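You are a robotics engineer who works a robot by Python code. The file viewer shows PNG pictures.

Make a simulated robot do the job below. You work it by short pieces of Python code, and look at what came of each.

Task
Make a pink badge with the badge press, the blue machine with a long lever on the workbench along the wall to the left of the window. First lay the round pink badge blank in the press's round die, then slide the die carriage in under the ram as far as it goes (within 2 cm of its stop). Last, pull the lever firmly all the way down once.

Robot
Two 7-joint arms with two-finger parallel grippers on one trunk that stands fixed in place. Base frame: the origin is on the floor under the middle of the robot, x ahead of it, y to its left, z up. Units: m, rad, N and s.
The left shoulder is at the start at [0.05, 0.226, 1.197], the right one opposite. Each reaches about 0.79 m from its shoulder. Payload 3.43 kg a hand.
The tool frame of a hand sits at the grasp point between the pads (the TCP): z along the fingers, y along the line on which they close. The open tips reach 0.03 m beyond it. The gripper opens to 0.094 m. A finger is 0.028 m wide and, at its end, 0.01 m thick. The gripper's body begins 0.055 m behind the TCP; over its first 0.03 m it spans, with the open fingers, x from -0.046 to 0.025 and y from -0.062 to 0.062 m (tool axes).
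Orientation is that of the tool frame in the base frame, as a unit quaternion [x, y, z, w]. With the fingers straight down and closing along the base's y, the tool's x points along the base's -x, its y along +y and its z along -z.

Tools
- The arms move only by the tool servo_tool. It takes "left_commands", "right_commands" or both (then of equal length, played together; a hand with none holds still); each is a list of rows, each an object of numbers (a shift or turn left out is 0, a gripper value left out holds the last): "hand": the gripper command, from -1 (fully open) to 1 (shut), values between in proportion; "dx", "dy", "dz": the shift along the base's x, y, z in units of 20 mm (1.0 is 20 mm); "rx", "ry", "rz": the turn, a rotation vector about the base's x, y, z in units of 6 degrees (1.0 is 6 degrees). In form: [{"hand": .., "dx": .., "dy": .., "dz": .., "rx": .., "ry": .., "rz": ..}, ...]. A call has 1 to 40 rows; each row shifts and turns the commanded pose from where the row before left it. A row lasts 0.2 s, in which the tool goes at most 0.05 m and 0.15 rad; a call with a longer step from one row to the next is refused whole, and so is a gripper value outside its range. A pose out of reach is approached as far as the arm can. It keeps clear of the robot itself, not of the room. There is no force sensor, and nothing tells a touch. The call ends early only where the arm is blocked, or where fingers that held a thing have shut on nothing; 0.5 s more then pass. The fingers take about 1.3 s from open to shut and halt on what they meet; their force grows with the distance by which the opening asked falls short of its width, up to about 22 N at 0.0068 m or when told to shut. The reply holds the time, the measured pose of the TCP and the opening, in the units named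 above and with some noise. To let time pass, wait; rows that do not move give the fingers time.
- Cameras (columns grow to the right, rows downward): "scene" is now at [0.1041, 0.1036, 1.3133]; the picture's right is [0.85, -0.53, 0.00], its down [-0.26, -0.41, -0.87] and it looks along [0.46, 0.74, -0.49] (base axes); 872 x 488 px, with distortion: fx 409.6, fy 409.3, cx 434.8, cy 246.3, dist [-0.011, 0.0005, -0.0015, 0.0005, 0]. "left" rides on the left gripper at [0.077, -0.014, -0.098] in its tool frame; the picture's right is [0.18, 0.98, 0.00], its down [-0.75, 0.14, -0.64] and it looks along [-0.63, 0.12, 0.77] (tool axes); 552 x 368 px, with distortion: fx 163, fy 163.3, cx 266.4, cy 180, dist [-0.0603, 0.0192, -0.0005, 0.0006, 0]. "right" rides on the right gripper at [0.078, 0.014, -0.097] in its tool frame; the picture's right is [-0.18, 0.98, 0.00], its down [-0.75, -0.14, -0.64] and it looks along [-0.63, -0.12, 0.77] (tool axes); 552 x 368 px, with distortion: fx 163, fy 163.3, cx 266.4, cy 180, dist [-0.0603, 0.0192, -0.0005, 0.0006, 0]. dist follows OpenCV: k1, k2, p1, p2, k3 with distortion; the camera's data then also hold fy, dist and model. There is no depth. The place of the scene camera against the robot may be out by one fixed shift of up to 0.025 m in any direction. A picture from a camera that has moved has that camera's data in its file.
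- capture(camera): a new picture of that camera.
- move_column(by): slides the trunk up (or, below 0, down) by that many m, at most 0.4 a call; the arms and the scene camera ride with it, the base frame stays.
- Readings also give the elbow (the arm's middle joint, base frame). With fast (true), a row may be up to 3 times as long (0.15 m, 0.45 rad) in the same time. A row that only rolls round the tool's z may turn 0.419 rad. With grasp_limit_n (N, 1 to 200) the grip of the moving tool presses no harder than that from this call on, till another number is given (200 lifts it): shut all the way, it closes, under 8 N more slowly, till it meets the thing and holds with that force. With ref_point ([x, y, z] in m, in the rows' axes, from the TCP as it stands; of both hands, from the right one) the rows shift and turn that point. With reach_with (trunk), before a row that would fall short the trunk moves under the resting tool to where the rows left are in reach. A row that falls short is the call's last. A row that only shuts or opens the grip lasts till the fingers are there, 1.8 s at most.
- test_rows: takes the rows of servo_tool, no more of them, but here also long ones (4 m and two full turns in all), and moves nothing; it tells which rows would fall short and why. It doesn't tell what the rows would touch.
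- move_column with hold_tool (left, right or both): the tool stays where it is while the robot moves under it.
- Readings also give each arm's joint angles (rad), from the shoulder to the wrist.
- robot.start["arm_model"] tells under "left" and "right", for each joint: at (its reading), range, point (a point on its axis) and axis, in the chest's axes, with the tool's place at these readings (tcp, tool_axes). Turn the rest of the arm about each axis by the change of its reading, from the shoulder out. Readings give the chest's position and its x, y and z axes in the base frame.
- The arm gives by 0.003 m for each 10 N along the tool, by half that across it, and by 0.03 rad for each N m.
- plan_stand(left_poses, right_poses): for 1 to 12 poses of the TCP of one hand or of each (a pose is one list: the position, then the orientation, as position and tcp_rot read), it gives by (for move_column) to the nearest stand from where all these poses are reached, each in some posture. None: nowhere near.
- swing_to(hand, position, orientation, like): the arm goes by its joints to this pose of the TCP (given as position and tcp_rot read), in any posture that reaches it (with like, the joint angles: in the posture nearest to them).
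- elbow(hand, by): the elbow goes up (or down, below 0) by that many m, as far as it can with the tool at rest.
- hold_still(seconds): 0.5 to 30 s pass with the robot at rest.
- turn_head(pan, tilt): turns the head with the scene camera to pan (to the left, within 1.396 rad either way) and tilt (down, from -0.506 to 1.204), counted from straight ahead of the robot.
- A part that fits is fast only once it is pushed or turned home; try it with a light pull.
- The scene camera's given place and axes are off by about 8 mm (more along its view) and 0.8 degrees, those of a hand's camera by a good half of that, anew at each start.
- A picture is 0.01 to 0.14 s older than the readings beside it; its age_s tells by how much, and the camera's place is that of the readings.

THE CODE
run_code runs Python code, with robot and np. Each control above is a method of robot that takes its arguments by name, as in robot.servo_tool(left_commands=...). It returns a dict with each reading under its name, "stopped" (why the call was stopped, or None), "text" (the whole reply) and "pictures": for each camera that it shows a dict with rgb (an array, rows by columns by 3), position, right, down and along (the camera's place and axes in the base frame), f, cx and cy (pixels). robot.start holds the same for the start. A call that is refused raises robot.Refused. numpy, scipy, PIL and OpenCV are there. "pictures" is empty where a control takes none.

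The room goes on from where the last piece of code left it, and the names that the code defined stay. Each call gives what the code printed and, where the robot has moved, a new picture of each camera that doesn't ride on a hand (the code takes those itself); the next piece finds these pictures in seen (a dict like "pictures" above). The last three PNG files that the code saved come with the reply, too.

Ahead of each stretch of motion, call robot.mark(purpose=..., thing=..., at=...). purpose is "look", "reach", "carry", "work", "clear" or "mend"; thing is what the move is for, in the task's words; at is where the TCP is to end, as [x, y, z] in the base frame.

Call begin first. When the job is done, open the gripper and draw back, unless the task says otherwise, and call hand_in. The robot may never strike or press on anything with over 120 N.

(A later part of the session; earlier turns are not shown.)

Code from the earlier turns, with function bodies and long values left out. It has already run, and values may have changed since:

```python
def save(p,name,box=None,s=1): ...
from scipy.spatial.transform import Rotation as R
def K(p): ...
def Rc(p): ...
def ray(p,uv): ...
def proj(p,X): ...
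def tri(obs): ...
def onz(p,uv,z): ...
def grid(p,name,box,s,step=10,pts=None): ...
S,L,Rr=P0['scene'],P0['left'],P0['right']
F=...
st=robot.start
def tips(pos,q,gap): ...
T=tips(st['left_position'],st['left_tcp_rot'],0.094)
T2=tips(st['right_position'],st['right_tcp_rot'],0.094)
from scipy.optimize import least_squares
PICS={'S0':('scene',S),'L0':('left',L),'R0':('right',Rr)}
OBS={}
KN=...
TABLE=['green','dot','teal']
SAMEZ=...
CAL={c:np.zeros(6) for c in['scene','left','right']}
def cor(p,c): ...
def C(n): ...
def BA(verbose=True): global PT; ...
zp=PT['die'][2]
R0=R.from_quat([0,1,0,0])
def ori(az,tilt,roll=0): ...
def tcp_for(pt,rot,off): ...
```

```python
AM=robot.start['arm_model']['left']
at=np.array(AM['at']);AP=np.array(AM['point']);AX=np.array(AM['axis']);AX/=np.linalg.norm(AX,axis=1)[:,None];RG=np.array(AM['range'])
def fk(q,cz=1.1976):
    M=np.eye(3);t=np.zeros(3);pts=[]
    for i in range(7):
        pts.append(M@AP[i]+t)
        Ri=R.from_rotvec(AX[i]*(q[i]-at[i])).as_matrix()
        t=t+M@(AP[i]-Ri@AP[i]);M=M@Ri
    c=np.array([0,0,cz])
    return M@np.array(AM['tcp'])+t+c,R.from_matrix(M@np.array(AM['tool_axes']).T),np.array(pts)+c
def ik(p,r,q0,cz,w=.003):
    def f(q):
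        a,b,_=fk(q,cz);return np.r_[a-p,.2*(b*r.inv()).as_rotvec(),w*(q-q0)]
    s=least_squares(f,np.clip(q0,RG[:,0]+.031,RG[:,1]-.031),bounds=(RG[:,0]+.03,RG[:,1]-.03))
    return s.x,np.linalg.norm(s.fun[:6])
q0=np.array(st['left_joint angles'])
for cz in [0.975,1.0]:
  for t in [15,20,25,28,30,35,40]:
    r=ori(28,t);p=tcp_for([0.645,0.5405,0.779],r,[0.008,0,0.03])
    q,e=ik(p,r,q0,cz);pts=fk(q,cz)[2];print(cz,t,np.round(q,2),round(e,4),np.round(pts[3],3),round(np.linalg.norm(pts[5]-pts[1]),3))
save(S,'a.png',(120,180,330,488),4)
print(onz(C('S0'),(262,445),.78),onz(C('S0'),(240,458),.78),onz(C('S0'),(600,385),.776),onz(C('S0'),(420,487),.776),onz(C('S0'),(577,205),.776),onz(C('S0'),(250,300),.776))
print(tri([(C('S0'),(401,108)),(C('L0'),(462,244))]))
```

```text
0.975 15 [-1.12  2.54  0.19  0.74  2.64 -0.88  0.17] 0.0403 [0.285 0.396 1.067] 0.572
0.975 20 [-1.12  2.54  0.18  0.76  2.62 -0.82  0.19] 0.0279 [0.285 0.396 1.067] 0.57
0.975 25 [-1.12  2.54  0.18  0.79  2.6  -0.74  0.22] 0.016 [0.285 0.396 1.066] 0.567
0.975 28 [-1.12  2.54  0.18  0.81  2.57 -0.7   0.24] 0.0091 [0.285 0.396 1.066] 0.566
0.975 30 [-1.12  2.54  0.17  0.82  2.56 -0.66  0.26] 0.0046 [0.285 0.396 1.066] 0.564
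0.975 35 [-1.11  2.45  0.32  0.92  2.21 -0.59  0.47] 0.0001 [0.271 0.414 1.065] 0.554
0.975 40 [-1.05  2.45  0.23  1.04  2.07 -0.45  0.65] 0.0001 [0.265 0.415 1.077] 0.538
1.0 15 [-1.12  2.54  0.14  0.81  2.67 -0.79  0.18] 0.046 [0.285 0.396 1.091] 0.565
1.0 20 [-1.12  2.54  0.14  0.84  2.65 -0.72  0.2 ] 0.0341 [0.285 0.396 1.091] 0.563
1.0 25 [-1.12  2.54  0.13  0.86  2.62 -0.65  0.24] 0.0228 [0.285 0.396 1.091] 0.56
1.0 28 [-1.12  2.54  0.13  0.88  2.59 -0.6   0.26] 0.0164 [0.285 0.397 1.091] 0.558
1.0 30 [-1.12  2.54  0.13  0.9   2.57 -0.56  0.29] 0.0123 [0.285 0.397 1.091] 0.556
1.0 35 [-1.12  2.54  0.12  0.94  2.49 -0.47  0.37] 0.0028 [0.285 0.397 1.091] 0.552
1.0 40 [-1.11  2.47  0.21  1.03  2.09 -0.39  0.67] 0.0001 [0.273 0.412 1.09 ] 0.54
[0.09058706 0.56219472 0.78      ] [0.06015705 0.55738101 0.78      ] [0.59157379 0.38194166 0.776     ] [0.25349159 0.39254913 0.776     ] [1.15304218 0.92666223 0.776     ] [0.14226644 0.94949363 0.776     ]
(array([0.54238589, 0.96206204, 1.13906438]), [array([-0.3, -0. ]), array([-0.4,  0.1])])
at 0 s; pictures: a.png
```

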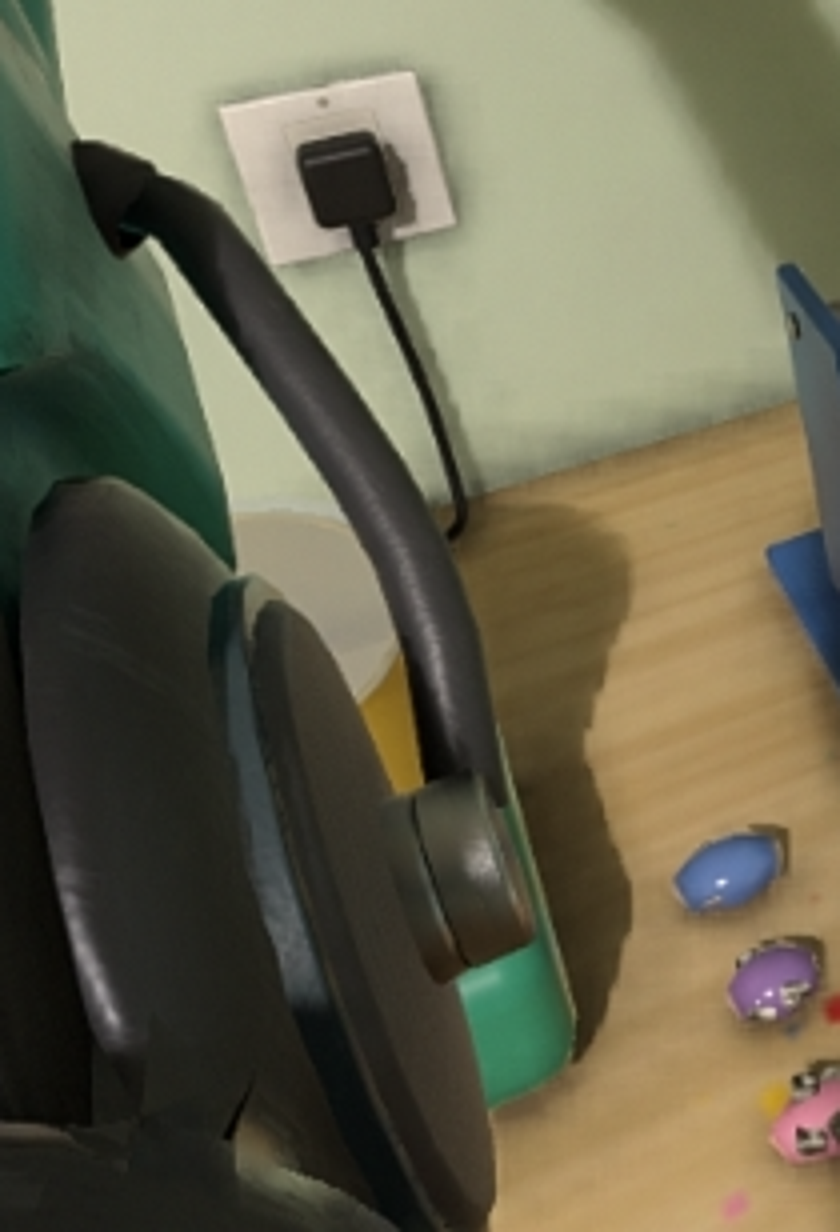

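```python
rng=np.random.default_rng(0)
for t in [20,24,27,30,33]:
    r=ori(28,t);p=tcp_for([0.645,0.5405,0.779],r,[0.008,0,0.03]);out=[]
    for i in range(14):
        q,e=ik(p,r,rng.uniform(RG[:,0],RG[:,1]),0.975,w=.0005);out.append((e,q))
    out.sort(key=lambda a:a[0])
    for e,q in out[:3]:
        pts=fk(q,.975)[2];print(t,np.round(q,2),round(e,4),np.round(pts[3],3),round(np.linalg.norm(pts[5]-pts[1]),3))
def row(p0,r0,p1,r1,hand=None):
    d=(np.array(p1)-p0)/.02;w=np.degrees((r1*r0.inv()).as_rotvec())/6
    o=dict(dx=float(d[0]),dy=float(d[1]),dz=float(d[2]),rx=float(w[0]),ry=float(w[1]),rz=float(w[2]))
    if hand is not None:o['hand']=float(hand)
    return o
for t in [27,30,35]:
    r=ori(28,t);p=tcp_for([0.645,0.5405,0.779],r,[0.008,0,0.03])
    print(robot.test_rows(left_commands=[row(np.array(st['left_position']),R0,p,r)])['text'])
```

```text
20 [ 1.53  0.51 -0.43  0.13  0.44 -1.29  0.03] 0.0048 [0.319 0.368 0.981] 0.599
20 [ 1.52  0.5  -0.26  0.13  0.27 -1.29  0.02] 0.0048 [0.319 0.368 0.981] 0.599
20 [ 1.59  0.42  1.54  0.13 -1.53 -1.23 -0.07] 0.0048 [0.319 0.368 0.981] 0.599
24 [ 1.39  0.64 -0.68  0.46  0.72 -1.34  0.17] 0.0 [0.3   0.397 0.944] 0.591
24 [1.45 0.29 1.03 0.46 2.22 1.3  2.94] 0.0 [0.335 0.33  0.952] 0.591
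24 [ 1.33  0.47  0.11  0.46  0.   -1.4   0.  ] 0.0 [0.316 0.366 0.93 ] 0.591
27 [ 1.34  0.73 -0.84  0.64  0.87 -1.3   0.28] 0.0 [0.283 0.418 0.935] 0.58
27 [1.87 0.32 2.54 0.63 0.6  0.83 2.94] 0.0 [0.327 0.333 1.042] 0.581
27 [1.81 0.26 2.29 0.63 0.92 0.89 2.86] 0.0 [0.335 0.318 1.03 ] 0.581
30 [ 1.84  0.79 -2.29  0.76  1.88 -0.88  0.43] 0.0 [0.27  0.431 1.023] 0.57
30 [ 1.78  0.82 -2.12  0.76  1.74 -0.93  0.45] 0.0 [0.267 0.436 1.011] 0.57
30 [ 1.73  0.15  1.98  0.76 -1.79 -0.91 -0.44] 0.0 [0.345 0.288 1.015] 0.57
33 [ 1.34  0.12  1.09  0.86 -0.84 -1.25 -0.39] 0.0 [0.344 0.279 0.915] 0.56
33 [ 1.14  0.32  0.49  0.86 -0.27 -1.4  -0.13] 0.0 [0.317 0.329 0.87 ] 0.56
33 [ 1.12  0.35  0.41  0.86 -0.19 -1.41 -0.09] 0.0 [0.312 0.338 0.868] 0.56
left hand would fall short: row 1 (row 1: joint 1 at its end (1 is at the shoulder); short by 0.139 m and 0.175 rad; the last pose is in reach with the trunk moved by -0.1 m; with reach_with the robot looks for a place from which the rows are in reach)
left hand would fall short: row 1 (row 1: joint 1 at its end (1 is at the shoulder); short by 0.134 m and 0.175 rad; the last pose is in reach with the trunk moved by -0.05 m; with reach_with the robot looks for a place from which the rows are in reach)
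left hand would fall short: row 1 (row 1: joint 1 at its end (1 is at the shoulder); short by 0.127 m and 0.192 rad; the last pose is in reach with the trunk moved by -0.05 m; with reach_with the robot looks for a place from which the rows are in reach)
at 0 s; pictures: scene
```

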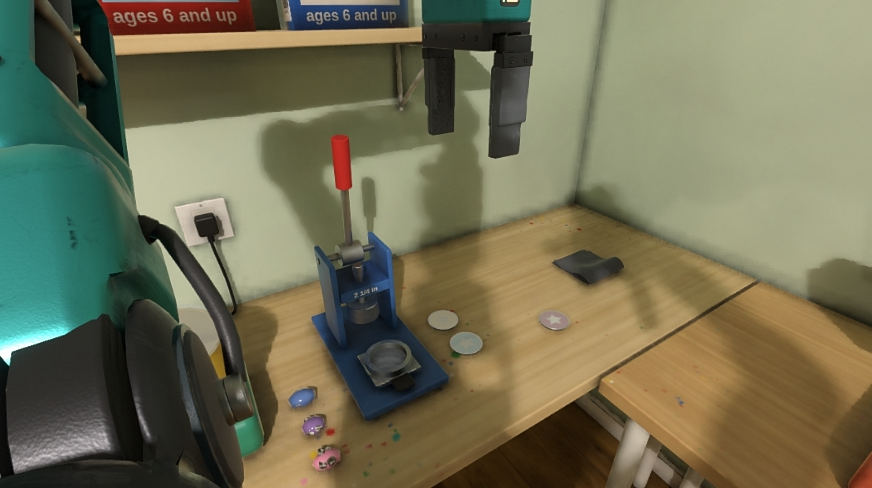

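```python
robot.mark(purpose='reach',thing='pink badge blank',at=[0.636,0.535,0.808])
cur=robot.move_column(by=-0.22)
print(cur['text'])
def snap(tag,cams=('scene','left')):
    global cur
    for c in cams:
        r=robot.capture(camera=c);PICS[c[0].upper()+tag]=(c,r['pictures'][c])
    return r
r=snap('1',('scene','left','right'));print(r['text'])
grid(PICS['L1'][1],'a.png',(230,0,552,260),4)
save(PICS['R1'][1],'b.png',None,2)
```

```text
time_s: 3.3
left_position: [0.3513, 0.4391, 1.0122]
left_tcp_rot: [0.0, 1.0, 0.0, 0.001]
left_finger_gap: 0.0939
left_joint angles: [0.042, 2.183, 0.157, 1.663, 2.204, -1.686, 0.168]
left_elbow: [0.0582, 0.4733, 1.1567]
right_position: [0.3451, 0.0245, 1.0704]
right_tcp_rot: [0.0, 1.0, 0.0, 0.0]
right_finger_gap: 0.094
right_joint angles: [2.145, 0.12, -1.318, 1.415, 2.122, -1.932, 1.473]
right_elbow: [0.3012, -0.2429, 1.1467]
trunk travel left (down, up): [-0.005, 0.262]
chest position: [0.0007, 0.0008, 0.9779]
chest axes: [[1.0, 0.0, -0.0001], [0.0, 1.0, 0.0], [0.0001, 0.0, 1.0]]
head pan, tilt: [1.018, 0.506]
taken
at 3 s; pictures: scene, a.png, b.png
```

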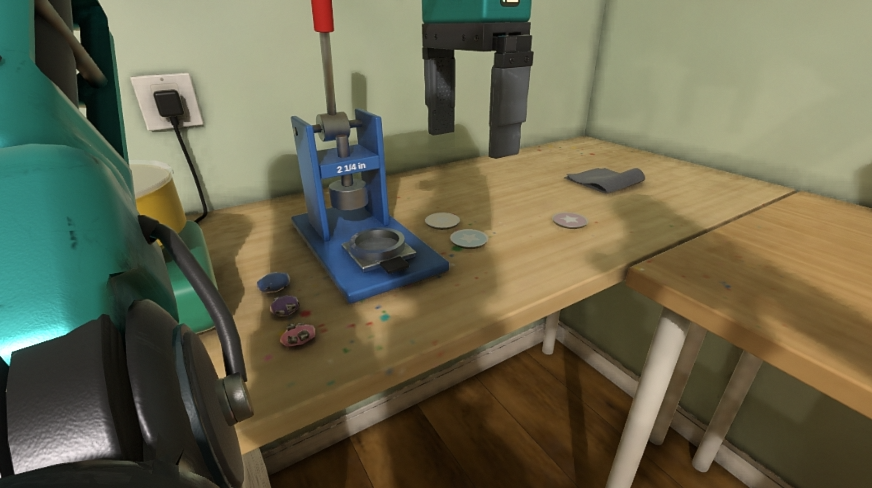

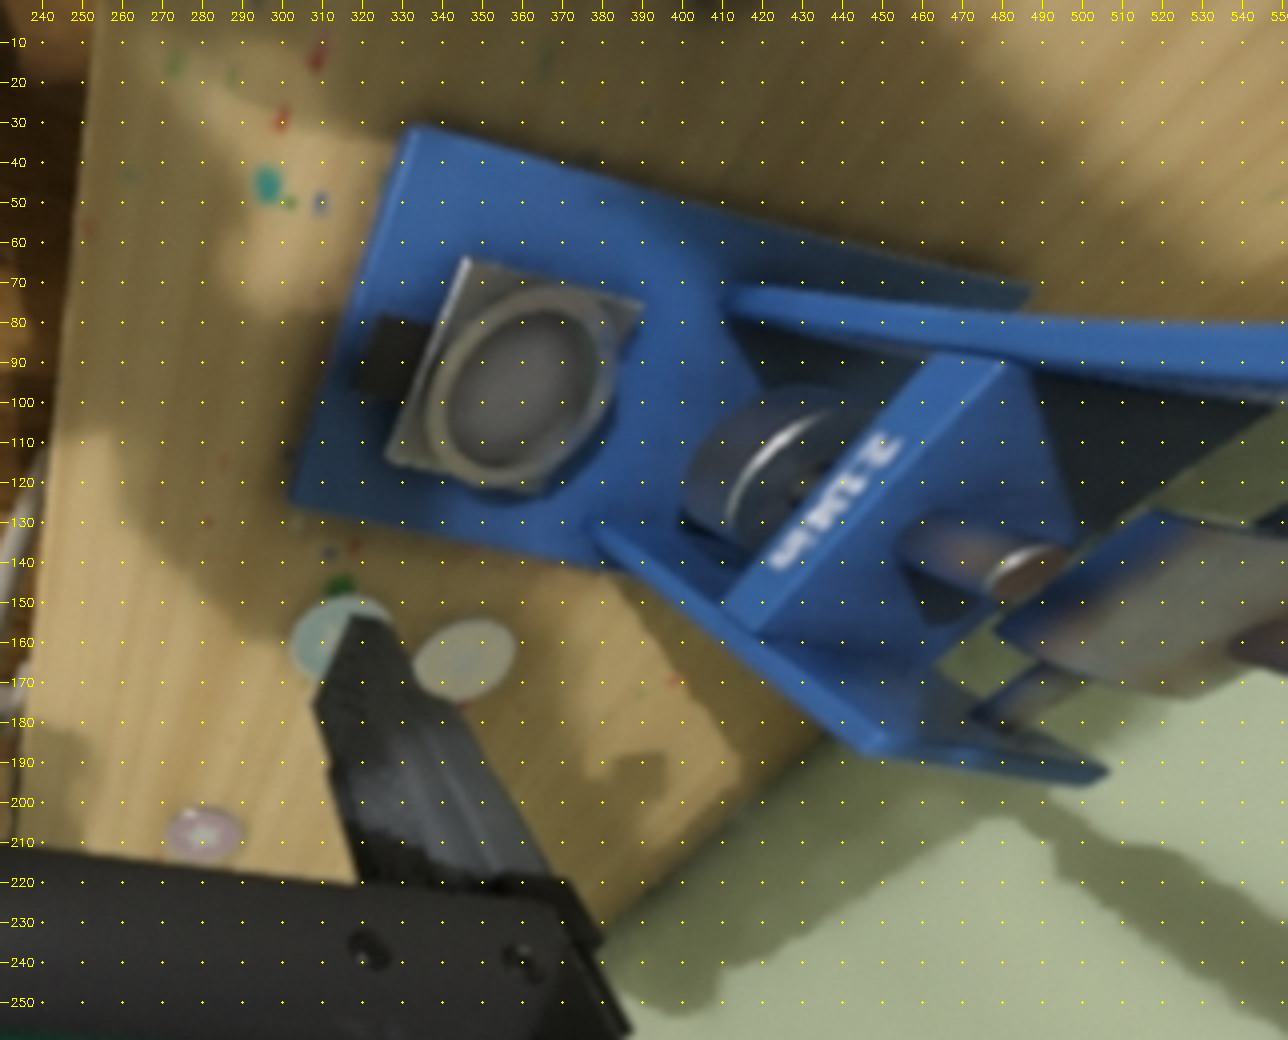

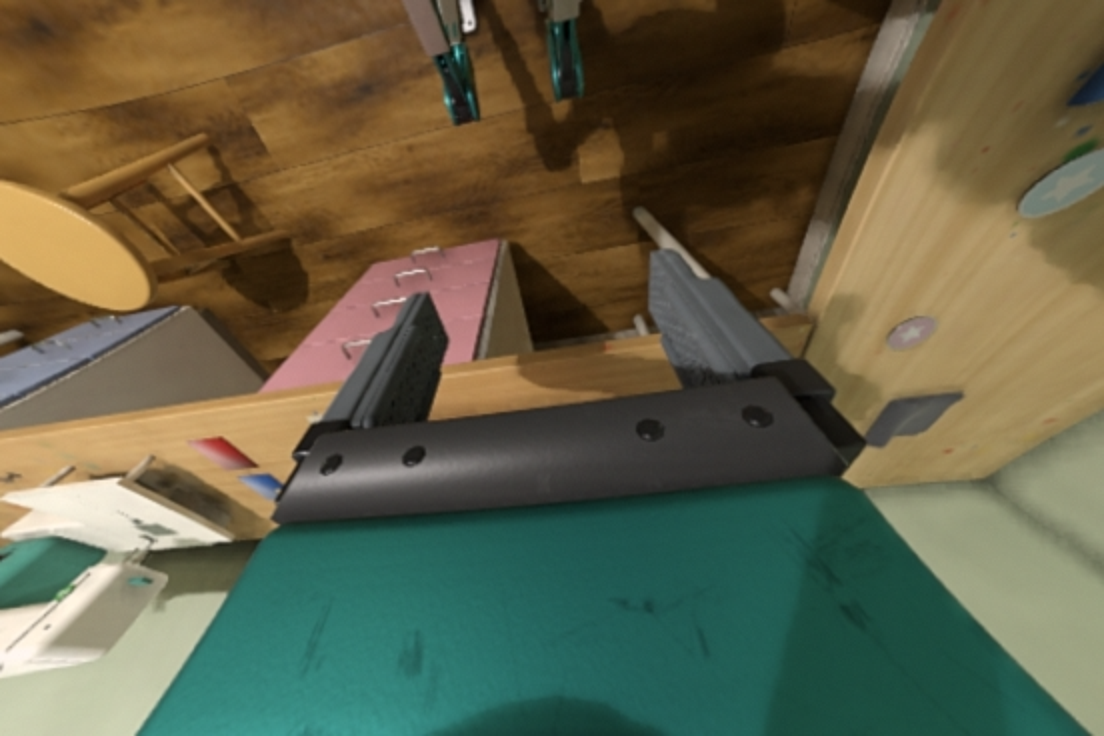

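```python
def snap(tag,cams=('scene','left'),n=4):
    for c in cams:
        ps=[robot.capture(camera=c)['pictures'][c] for i in range(n)]
        p=dict(ps[0])
        for k in['position','right','down','along']:p[k]=np.mean([a[k] for a in ps],0)
        p['rgb']=np.mean([a['rgb'] for a in ps],0).astype(np.uint8)
        PICS[c[0].upper()+tag]=(c,p)
        print(c,np.round(np.std([a['position'] for a in ps],0),4),p['position'])
snap('1',('scene','left','right'))
grid(PICS['S1'][1],'a.png',(280,100,470,330),6)
grid(PICS['S1'][1],'b.png',(410,195,610,270),7)
grid(PICS['R1'][1],'c.png',(430,20,552,190),7)
```

```text
scene [0. 0. 0.] [0.1041 0.1036 1.094 ]
left [0. 0. 0.] [0.2753 0.4251 1.1095]
right [0. 0. 0.] [0.2679 0.0391 1.1674]
at 3 s; pictures: a.png, b.png, c.png
```

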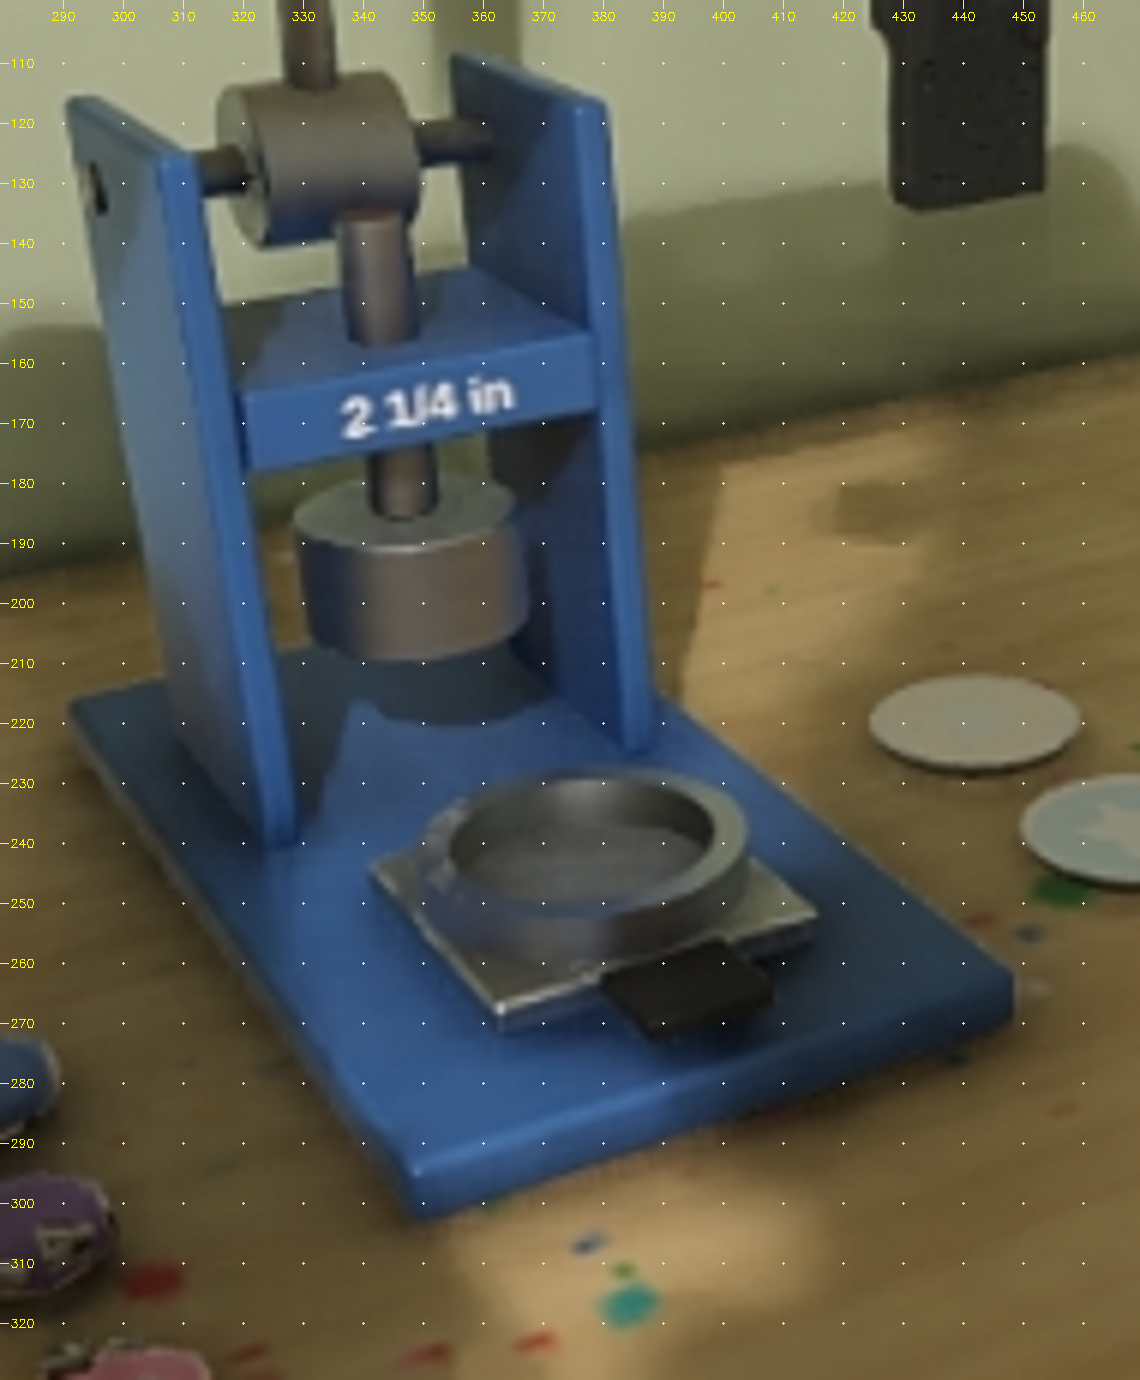

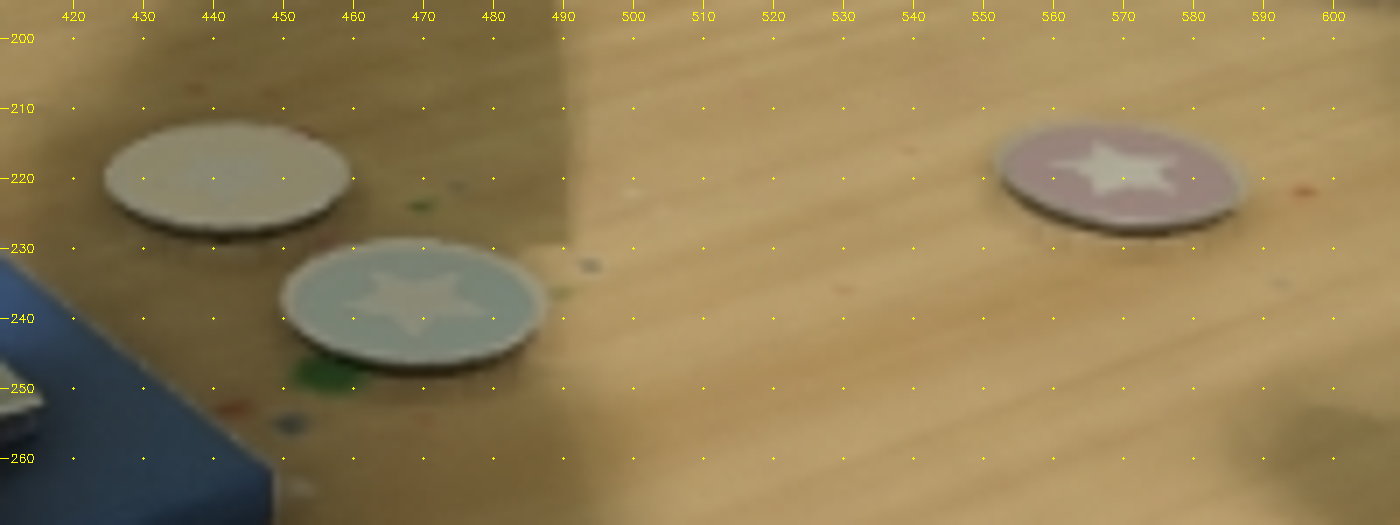

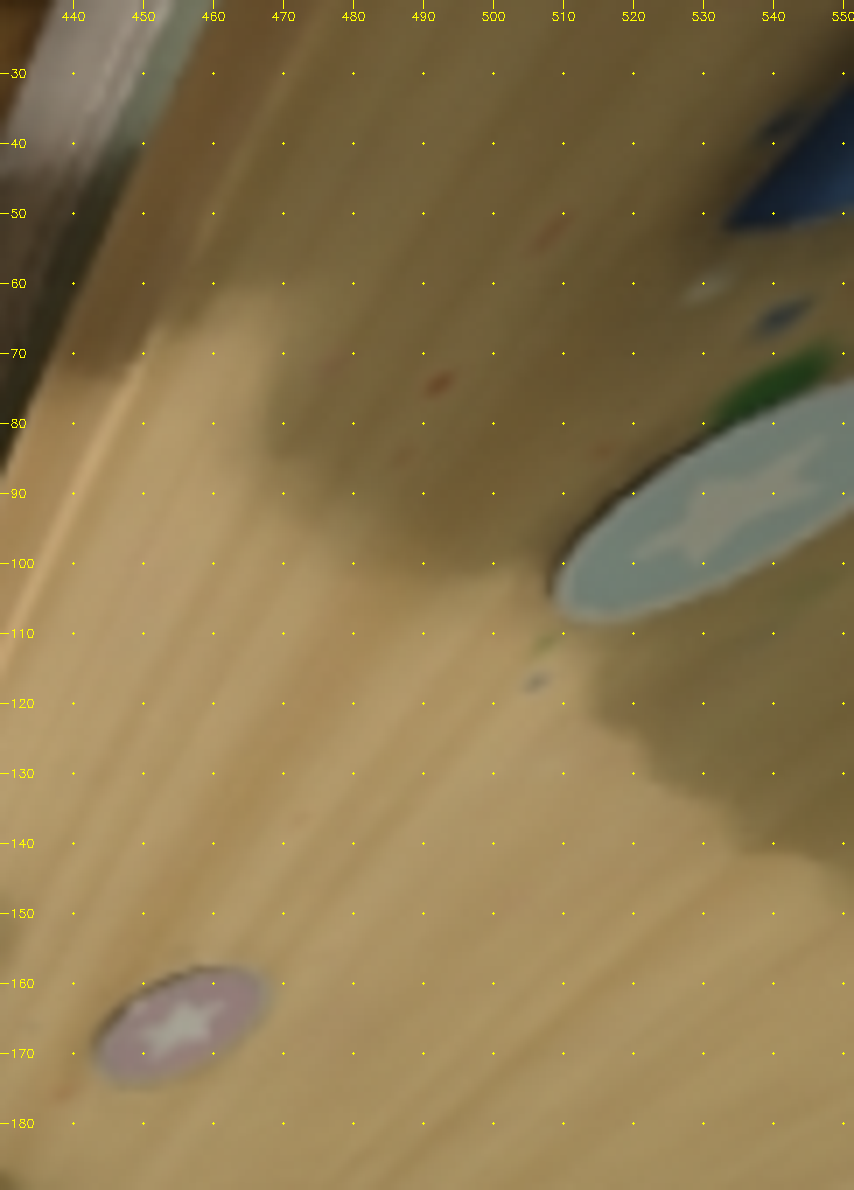

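```python
def add(n,d):
    for k,v in d.items(): OBS.setdefault(k,{})[n]=v
add('S1',dict(pink=(569.4,219),blue=(468.6,237.3),white=(442,219.5),baseFR=(448.5,262),baseFL=(348.8,294.8),baseBL=(290.7,217),carFR=(415.7,251.7),carFL=(362.7,268),carBL=(340.7,244),die=(376.4,239.3),dot=(451,255),teal=(384.3,317),sideLB=(293,115.8),sideRB=(356.7,108.7),sideRF=(378,117),red=(596,221.9),red2=(456.6,284.3),blu2=(377.5,306.7),red3=(398,196.8),grey=(493.9,232.4),red4=(368.6,323)))
add('L1',dict(pink=(280.3,208),white=(345.4,164.4),baseFR=(303,125.5),baseFL=(333,30.7),baseBL=(488,71),carFR=(326,114),carFL=(345.8,63.8),carBL=(390.8,75.5),die=(359.5,97.5),dot=(311.8,137.6),teal=(296.3,45.6),sideRB=(504,194),sideRF=(447,185.5),red2=(281.5,130),blu2=(309.5,50.2),red3=(398.3,169.5),red4=(299.7,29.5)))
add('R1',dict(pink=(455.5,166),blue=(534.3,92.3),dot=(541,65),red2=(492.2,74.3),grey=(506.1,117),red=(438.8,175.7)))
add('S0',dict(red=(576.5,321.8),red2=(471.5,390.5),blu2=(389.8,424.7),red3=(403.6,287.3)))
add('R0',dict(red2=(413.1,67)))
add('L0',dict(red4=(286,37.6),blu2=(292.8,49.7)))
OBS.pop('green');TABLE[:]=['dot','teal','red','red2','blu2','red3','grey','red4']
DP={}
def C(n):
    q=cor(PICS[n][1],CAL[PICS[n][0]]);q['position']=q['position']+DP.get(n,0);return q
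def BA(verbose=True):
    global PT
    names=[k for k in OBS if len(OBS[k])>=2];pn=list(PICS)
    X0=np.array([tri([(C(n),uv) for n,uv in OBS[k].items()])[0] for k in names])
    cams=['scene','left','right'];o=18+3*len(pn)
    sig=np.r_[[.010,.010,.012,.01,.01,.01]+[.003,.003,.004,.006,.006,.006]*2,np.repeat([.0004 if PICS[n][0]=='scene' else .0008 for n in pn],3)]
    def res(x,det=False):
        cal={c:x[6*i:6*i+6] for i,c in enumerate(cams)};X=dict(zip(names,x[o:].reshape(-1,3)));dp=dict(zip(pn,x[18:o].reshape(-1,3)))
        r=[x[:o]/sig];d={}
        for n,(c,p) in PICS.items():
            ks=[k for k in names if n in OBS[k]]
            pts=[X[k] for k in ks]+[P for m,P,uv in KN if m==n];uv=[OBS[k][n] for k in ks]+[uv for m,P,uv in KN if m==n]
            if not pts: continue
            q=cor(p,cal[c]);q['position']=q['position']+dp[n]
            e=proj(q,np.array(pts))-np.array(uv);r.append(e.ravel()/.5);d[n]=dict(zip(ks+['kn%d'%i for i in range(99)],np.round(e,1).tolist()))
        for g in SAMEZ:
            z=np.array([X[k][2] for k in g if k in X]);r.append((z-z.mean())/.0005)
        return d if det else np.concatenate(r)
    s=least_squares(res,np.r_[np.concatenate([CAL[c] for c in cams]),np.zeros(o-18),X0.ravel()],x_scale=0.01,loss='soft_l1',f_scale=2)
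    for i,c in enumerate(cams): CAL[c]=s.x[6*i:6*i+6]
    PT=dict(zip(names,s.x[o:].reshape(-1,3)));DP.update(zip(pn,s.x[18:o].reshape(-1,3)))
    sd=np.sqrt(np.diag(np.linalg.inv(s.jac.T@s.jac)))
    if verbose:
        print('cost',s.cost,{c:np.round(CAL[c],4) for c in cams})
        for i,k in enumerate(names): print(k,np.round(PT[k],4),np.round(sd[o+3*i:o+3+3*i],4))
        for n,d in res(s.x,True).items(): print(n,np.round(DP[n],4),{k:v for k,v in d.items() if max(map(abs,v))>.8})
BA()
zp=PT['pink'][2]
print(np.linalg.norm(onz(C('S1'),(551.5,217.5),zp)-onz(C('S1'),(587.7,221),zp)),np.linalg.norm(onz(C('S1'),(424.5,220),zp)-onz(C('S1'),(459.6,219.5),zp)))
zp=PT['die'][2]
print(np.linalg.norm(onz(C('S1'),(354.4,241),zp)-onz(C('S1'),(398.4,238.5),zp)))
```

```text
cost 140.84370914909078 {'scene': array([ 0.0044,  0.0006,  0.0143,  0.0047, -0.0144,  0.0085]), 'left': array([ 0.0029, -0.0024, -0.0001,  0.0028,  0.0042,  0.0036]), 'right': array([-0.0005,  0.0052,  0.0047,  0.0017, -0.002 ,  0.0026])}
pink [0.6426 0.543  0.784 ] [0.002  0.002  0.0015]
blue [0.4571 0.5813 0.7839] [0.0014 0.0019 0.0015]
white [0.4563 0.6612 0.784 ] [0.0015 0.0021 0.0015]
baseFR [0.3808 0.5239 0.7917] [0.0012 0.0015 0.0014]
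baseFL [0.2343 0.5228 0.7921] [0.001  0.0014 0.0014]
baseBL [0.2331 0.7995 0.7917] [0.0014 0.0025 0.0014]
carFR [0.3477 0.5565 0.8027] [0.0011 0.0015 0.0014]
carFL [0.2678 0.5565 0.8027] [0.001  0.0014 0.0013]
carBL [0.2667 0.637  0.8025] [0.0011 0.0017 0.0014]
carBR [0.3482 0.6368 0.8027] [0.0014 0.002  0.0014]
die [0.3068 0.5959 0.8164] [0.0011 0.0017 0.0016]
dot [0.4082 0.5575 0.7773] [0.0012 0.0016 0.0013]
teal [0.2603 0.4772 0.7773] [0.001  0.0013 0.0013]
levtop [0.3072 0.706  1.1573] [0.0011 0.0028 0.0014]
hub [0.3086 0.7296 0.9501] [0.0015 0.0033 0.0025]
ramtop [0.3072 0.6963 0.9429] [0.0013 0.0028 0.0023]
sideLB [0.2567 0.7543 0.9674] [0.0012 0.0019 0.0011]
sideRB [0.3571 0.7548 0.9673] [0.0013 0.0021 0.0011]
sideRF [0.3569 0.671  0.9675] [0.0011 0.0016 0.0011]
red [0.6821 0.5185 0.7774] [0.0025 0.0022 0.0014]
red2 [0.4026 0.4876 0.7768] [0.0012 0.0015 0.0014]
blu2 [0.2618 0.5    0.7773] [0.001  0.0014 0.0013]
red3 [0.4473 0.8125 0.7773] [0.0019 0.003  0.0014]
grey [0.5094 0.5825 0.7773] [0.002  0.0023 0.0014]
red4 [0.2403 0.4766 0.7773] [0.001  0.0014 0.0013]
S0 [-0.0001  0.0001  0.0001] {'kn1': [-0.9, -0.3], 'kn3': [1.2, -0.3]}
L0 [-0.0005 -0.0009 -0.0009] {}
R0 [ 0.0006 -0.0002 -0.0006] {'kn0': [0.7, 1.0]}
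S1 [ 0.0001 -0.0001 -0.0002] {'red2': [19.0, -5.9]}
L1 [0.0003 0.0011 0.0008] {}
R1 [-0.0003  0.0001  0.0007] {}
0.06000336488040075 0.0610133826018766
0.06202389555396685
at 3 s; pictures: none, as the robot has not moved
```

```python
OBS['red2'].pop('S1');BA(False);print(PT['pink'],PT['die'],PT['red'])
from scipy.spatial.transform import Slerp
CMD=[np.array([0.3513,0.4400,1.0116]),R0]
def path(wps,v=0.03,w=0.10,hand=None,ease=True,start=None):
    ps=[(start or CMD)[0]]+[np.array(a[0]) for a in wps];rs=[(start or CMD)[1]]+[a[1] for a in wps]
    d=[max(np.linalg.norm(ps[i+1]-ps[i])/v,(rs[i+1]*rs[i].inv()).magnitude()/w,1e-4) for i in range(len(wps))]
    s=np.r_[0,np.cumsum(d)];n=max(1,int(np.ceil(s[-1])))
    u=np.linspace(0,1,n+1)
    if ease and n>2:u=.45*u+.55*(3*u**2-2*u**3)
    u=np.clip(u*s[-1],0,s[-1]);P=np.array([np.interp(u,s,np.array(ps)[:,k]) for k in range(3)]).T;Q=Slerp(s,R.concatenate(rs))(u)
    return [row(P[i],Q[i],P[i+1],Q[i+1],hand) for i in range(n)]
def show(o):
    print('stopped',o['stopped'],'t',o['time_s'],'pos',o['left_position'],'err',np.round(np.array(o['left_position'])-CMD[0],4),'rot err',np.round((R.from_quat(o['left_tcp_rot'])*CMD[1].inv()).as_rotvec(),3),'gap',o['left_finger_gap'],'q',o['left_joint angles'],'elbow',o['left_elbow'],'chest',o['chest position'])
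def go(wps,kw={},**k):
    global cur
    cur=robot.servo_tool(left_commands=path(wps,**k),**kw);CMD[:]=[np.array(wps[-1][0]),wps[-1][1]];show(cur)
    if cur['stopped']:print(cur['text'])
RG_=ori(28,37)
CORN=np.array([0.014,0,0.03])
ud=np.array([np.cos(np.radians(28)),np.sin(np.radians(28)),0])
pg=tcp_for(np.r_[PT['pink'][:2],0.7785]-0.002*ud,RG_,CORN);print(pg)
pre=pg+np.array([0,0,.04])-0.015*ud
print(robot.test_rows(left_commands=path([(pre,RG_),(pg,RG_)]))['text'])
```

```text
[0.64231237 0.542532   0.78415178] [0.30669487 0.59569752 0.81656695] [0.68127517 0.5176069  0.7780042 ]
[0.63447748 0.53836612 0.81088448]
every row is in reach
at 3 s; pictures: scene
```

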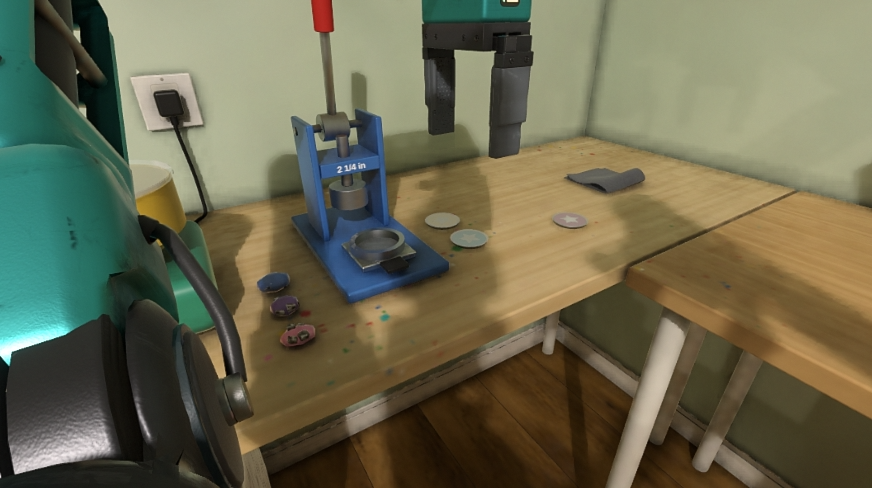

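```python
robot.mark(purpose='reach',thing='pink badge blank',at=pg.tolist())
go([(pre,RG_)],hand=-0.7)
snap('2',('scene','left','right'))
Tn=tips(cur['left_position'],cur['left_tcp_rot'],cur['left_finger_gap'])
grid(PICS['L2'][1],'a.png',(180,80,360,220),7,pts=proj(C('L2'),np.r_[Tn,[PT['pink']],[PT['red']]]))
save(PICS['L2'][1],'b.png',None,2)
grid(PICS['R2'][1],'c.png',(410,80,552,200),8,pts=proj(C('R2'),np.r_[Tn,[PT['pink']]]))
```

```text
stopped None t 6.0 pos [0.6226, 0.5315, 0.8504] err [ 0.0014  0.0002 -0.0005] rot err [ 0.    -0.002 -0.003] gap 0.0797 q [-0.958, 2.379, 0.356, 1.066, 1.993, -0.634, 0.599] elbow [0.2439, 0.4296, 1.0906] chest [-0.0002, -0.0004, 0.9767]
scene [0. 0. 0.] [0.104  0.1036 1.0934]
left [0. 0. 0.] [0.5229 0.4624 0.8831]
right [0. 0. 0.] [0.2678 0.039  1.1669]
at 6 s; pictures: scene, a.png, b.png, c.png
```

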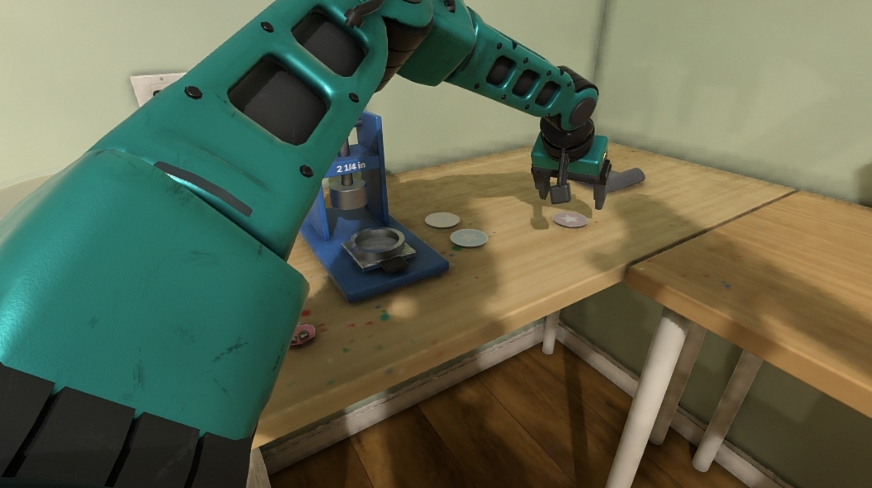

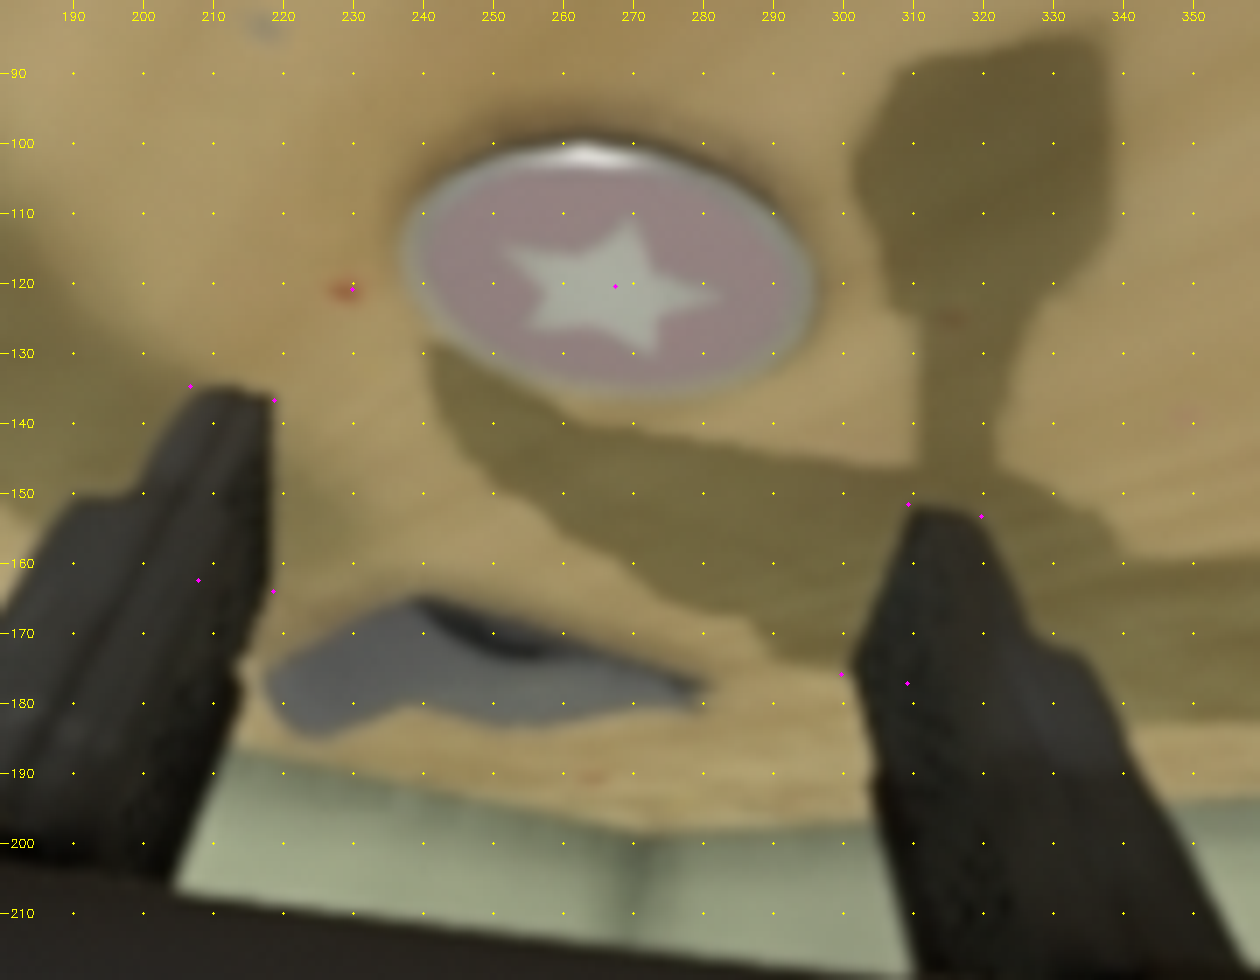

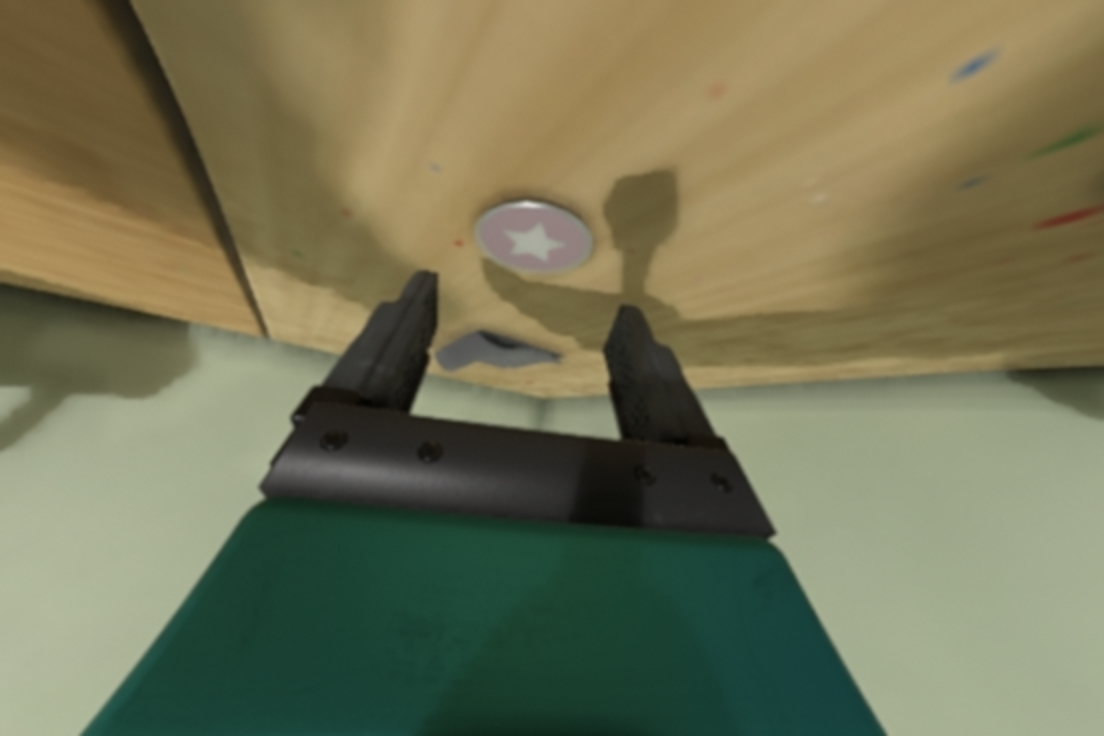

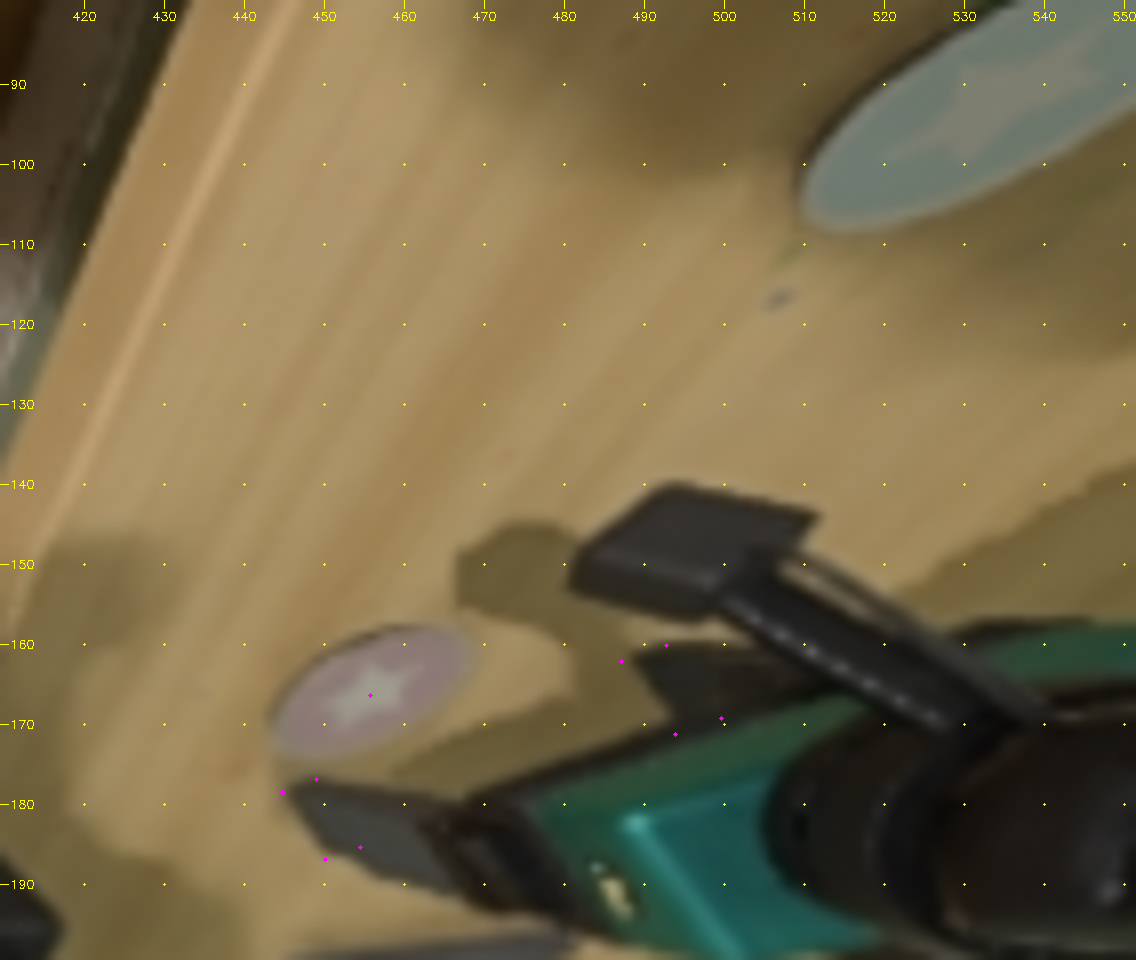

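```python
add('L2',dict(pink=(266.7,121),red=(228.9,121),grey=(486.8,33.2),g2=(217.4,83.6),red5=(357.8,45)))
add('S1',dict(g2=(592.6,235),red5=(530.3,235.9)));add('S0',dict(g2=(572.3,338.8)))
TABLE+=['g2','red5']
BA(False);print({k:np.round(PT[k],4) for k in['pink','red','grey','g2','die']},CAL,DP['L2'])
def circ(P):
    P=np.array(P)[:,:2];s=least_squares(lambda x:np.linalg.norm(P-x[:2],axis=1)-x[2],np.r_[P.mean(0),.03]);return np.round(s.x,4),np.round(s.fun,4)
E=[(236.7,115),(296.3,121.5),(263,99.7),(271,136.7),(243,104.5),(288,108.3),(246,129),(289,132.5)]
for z in [.781,.782,.783,.784]:print(z,circ([onz(C('L2'),e,z) for e in E]))
print([ (np.round(robot.capture(camera='left').get('left_position',0),4)) for i in range(2)])
grid(PICS['S2'][1],'a.png',(520,150,630,240),10,pts=proj(C('S2'),np.r_[Tn,[PT['pink']]]))
```

```text
{'pink': array([0.6426, 0.5423, 0.7844]), 'red': array([0.6812, 0.517 , 0.7782]), 'grey': array([0.5093, 0.5819, 0.778 ]), 'g2': array([0.6374, 0.4871, 0.778 ]), 'die': array([0.3069, 0.5957, 0.8167])} {'scene': array([ 0.00365961,  0.00060798,  0.01441842,  0.00493249, -0.01292551,
        0.00906586]), 'left': array([ 0.00315494, -0.0024013 , -0.00038657,  0.00280704,  0.00283269,
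        0.00398023]), 'right': array([-0.00045631,  0.0053007 ,  0.00465927,  0.00159715, -0.00224703,
        0.00290954])} [-2.32634077e-04  8.80886404e-05 -2.28788281e-04]
0.781 (array([0.6477, 0.5453, 0.0314]), array([-0.0002, -0.0004,  0.0006,  0.0008,  0.0005, -0.0006, -0.0008,
        0.0002]))
0.782 (array([0.6464, 0.5445, 0.0311]), array([-0.0002, -0.0004,  0.0006,  0.0008,  0.0005, -0.0006, -0.0008,
        0.0002]))
0.783 (array([0.6452, 0.5437, 0.0308]), array([-0.0002, -0.0004,  0.0006,  0.0008,  0.0005, -0.0006, -0.0008,
        0.0002]))
0.784 (array([0.6439, 0.5429, 0.0305]), array([-0.0002, -0.0004,  0.0006,  0.0008,  0.0005, -0.0006, -0.0008,
        0.0002]))
[np.int64(0), np.int64(0)]
at 6 s; pictures: a.png
```

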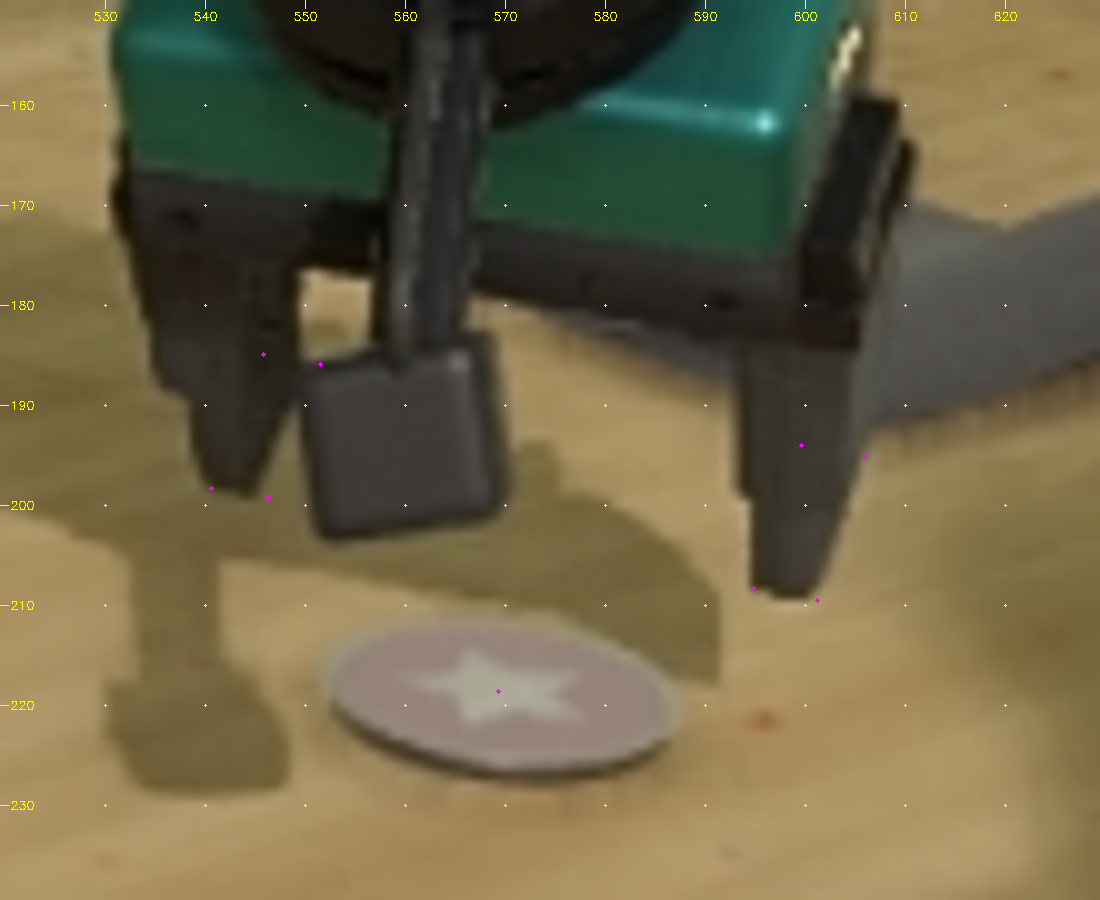

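```python
pg=tcp_for(np.array([0.643,0.5425,0.7788])-0.001*ud,RG_,CORN);print(pg)
robot.mark(purpose='reach',thing='pink badge blank',at=pg.tolist())
go([(pg,RG_)],v=0.011)
if not cur['stopped'] and np.linalg.norm(np.array(cur['left_position'])-pg)<.003:
    snap('3',('left',))
    cur=robot.servo_tool(left_commands=[{'hand':1}],grasp_limit_n=12);show(cur)
snap('4',('left','scene'))
Tn=tips(cur['left_position'],cur['left_tcp_rot'],cur['left_finger_gap'])
grid(PICS['L4'][1],'a.png',(180,80,360,220),7,pts=proj(C('L4'),np.r_[Tn,[PT['pink']],[PT['red']]]))
if 'L3' in PICS: grid(PICS['L3'][1],'b.png',(180,80,360,220),7,pts=proj(C('L3'),np.r_[[PT['pink']],[PT['red']]]))
```

```text
[0.63604806 0.53880359 0.81118448]
stopped None t 7.2 pos [0.6363, 0.5378, 0.813] err [ 0.0003 -0.001   0.0018] rot err [ 0.    -0.002 -0.003] gap 0.0796 q [-1.114, 2.395, 0.417, 0.953, 2.028, -0.586, 0.557] elbow [0.2632, 0.4247, 1.0633] chest [-0.0006, -0.0007, 0.9768]
left [0. 0. 0.] [0.5364 0.4687 0.8444]
stopped None t 8.9 pos [0.6365, 0.5382, 0.8129] err [ 0.0005 -0.0006  0.0017] rot err [ 0.003 -0.004  0.002] gap 0.0534 q [-1.11, 2.398, 0.41, 0.956, 2.019, -0.579, 0.574] elbow [0.2654, 0.4255, 1.0621] chest [-0.0005, -0.0006, 0.9767]
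left [0. 0. 0.] [0.537  0.4683 0.844 ]
scene [0. 0. 0.] [0.1038 0.1034 1.0934]
at 9 s; pictures: scene, a.png, b.png
```

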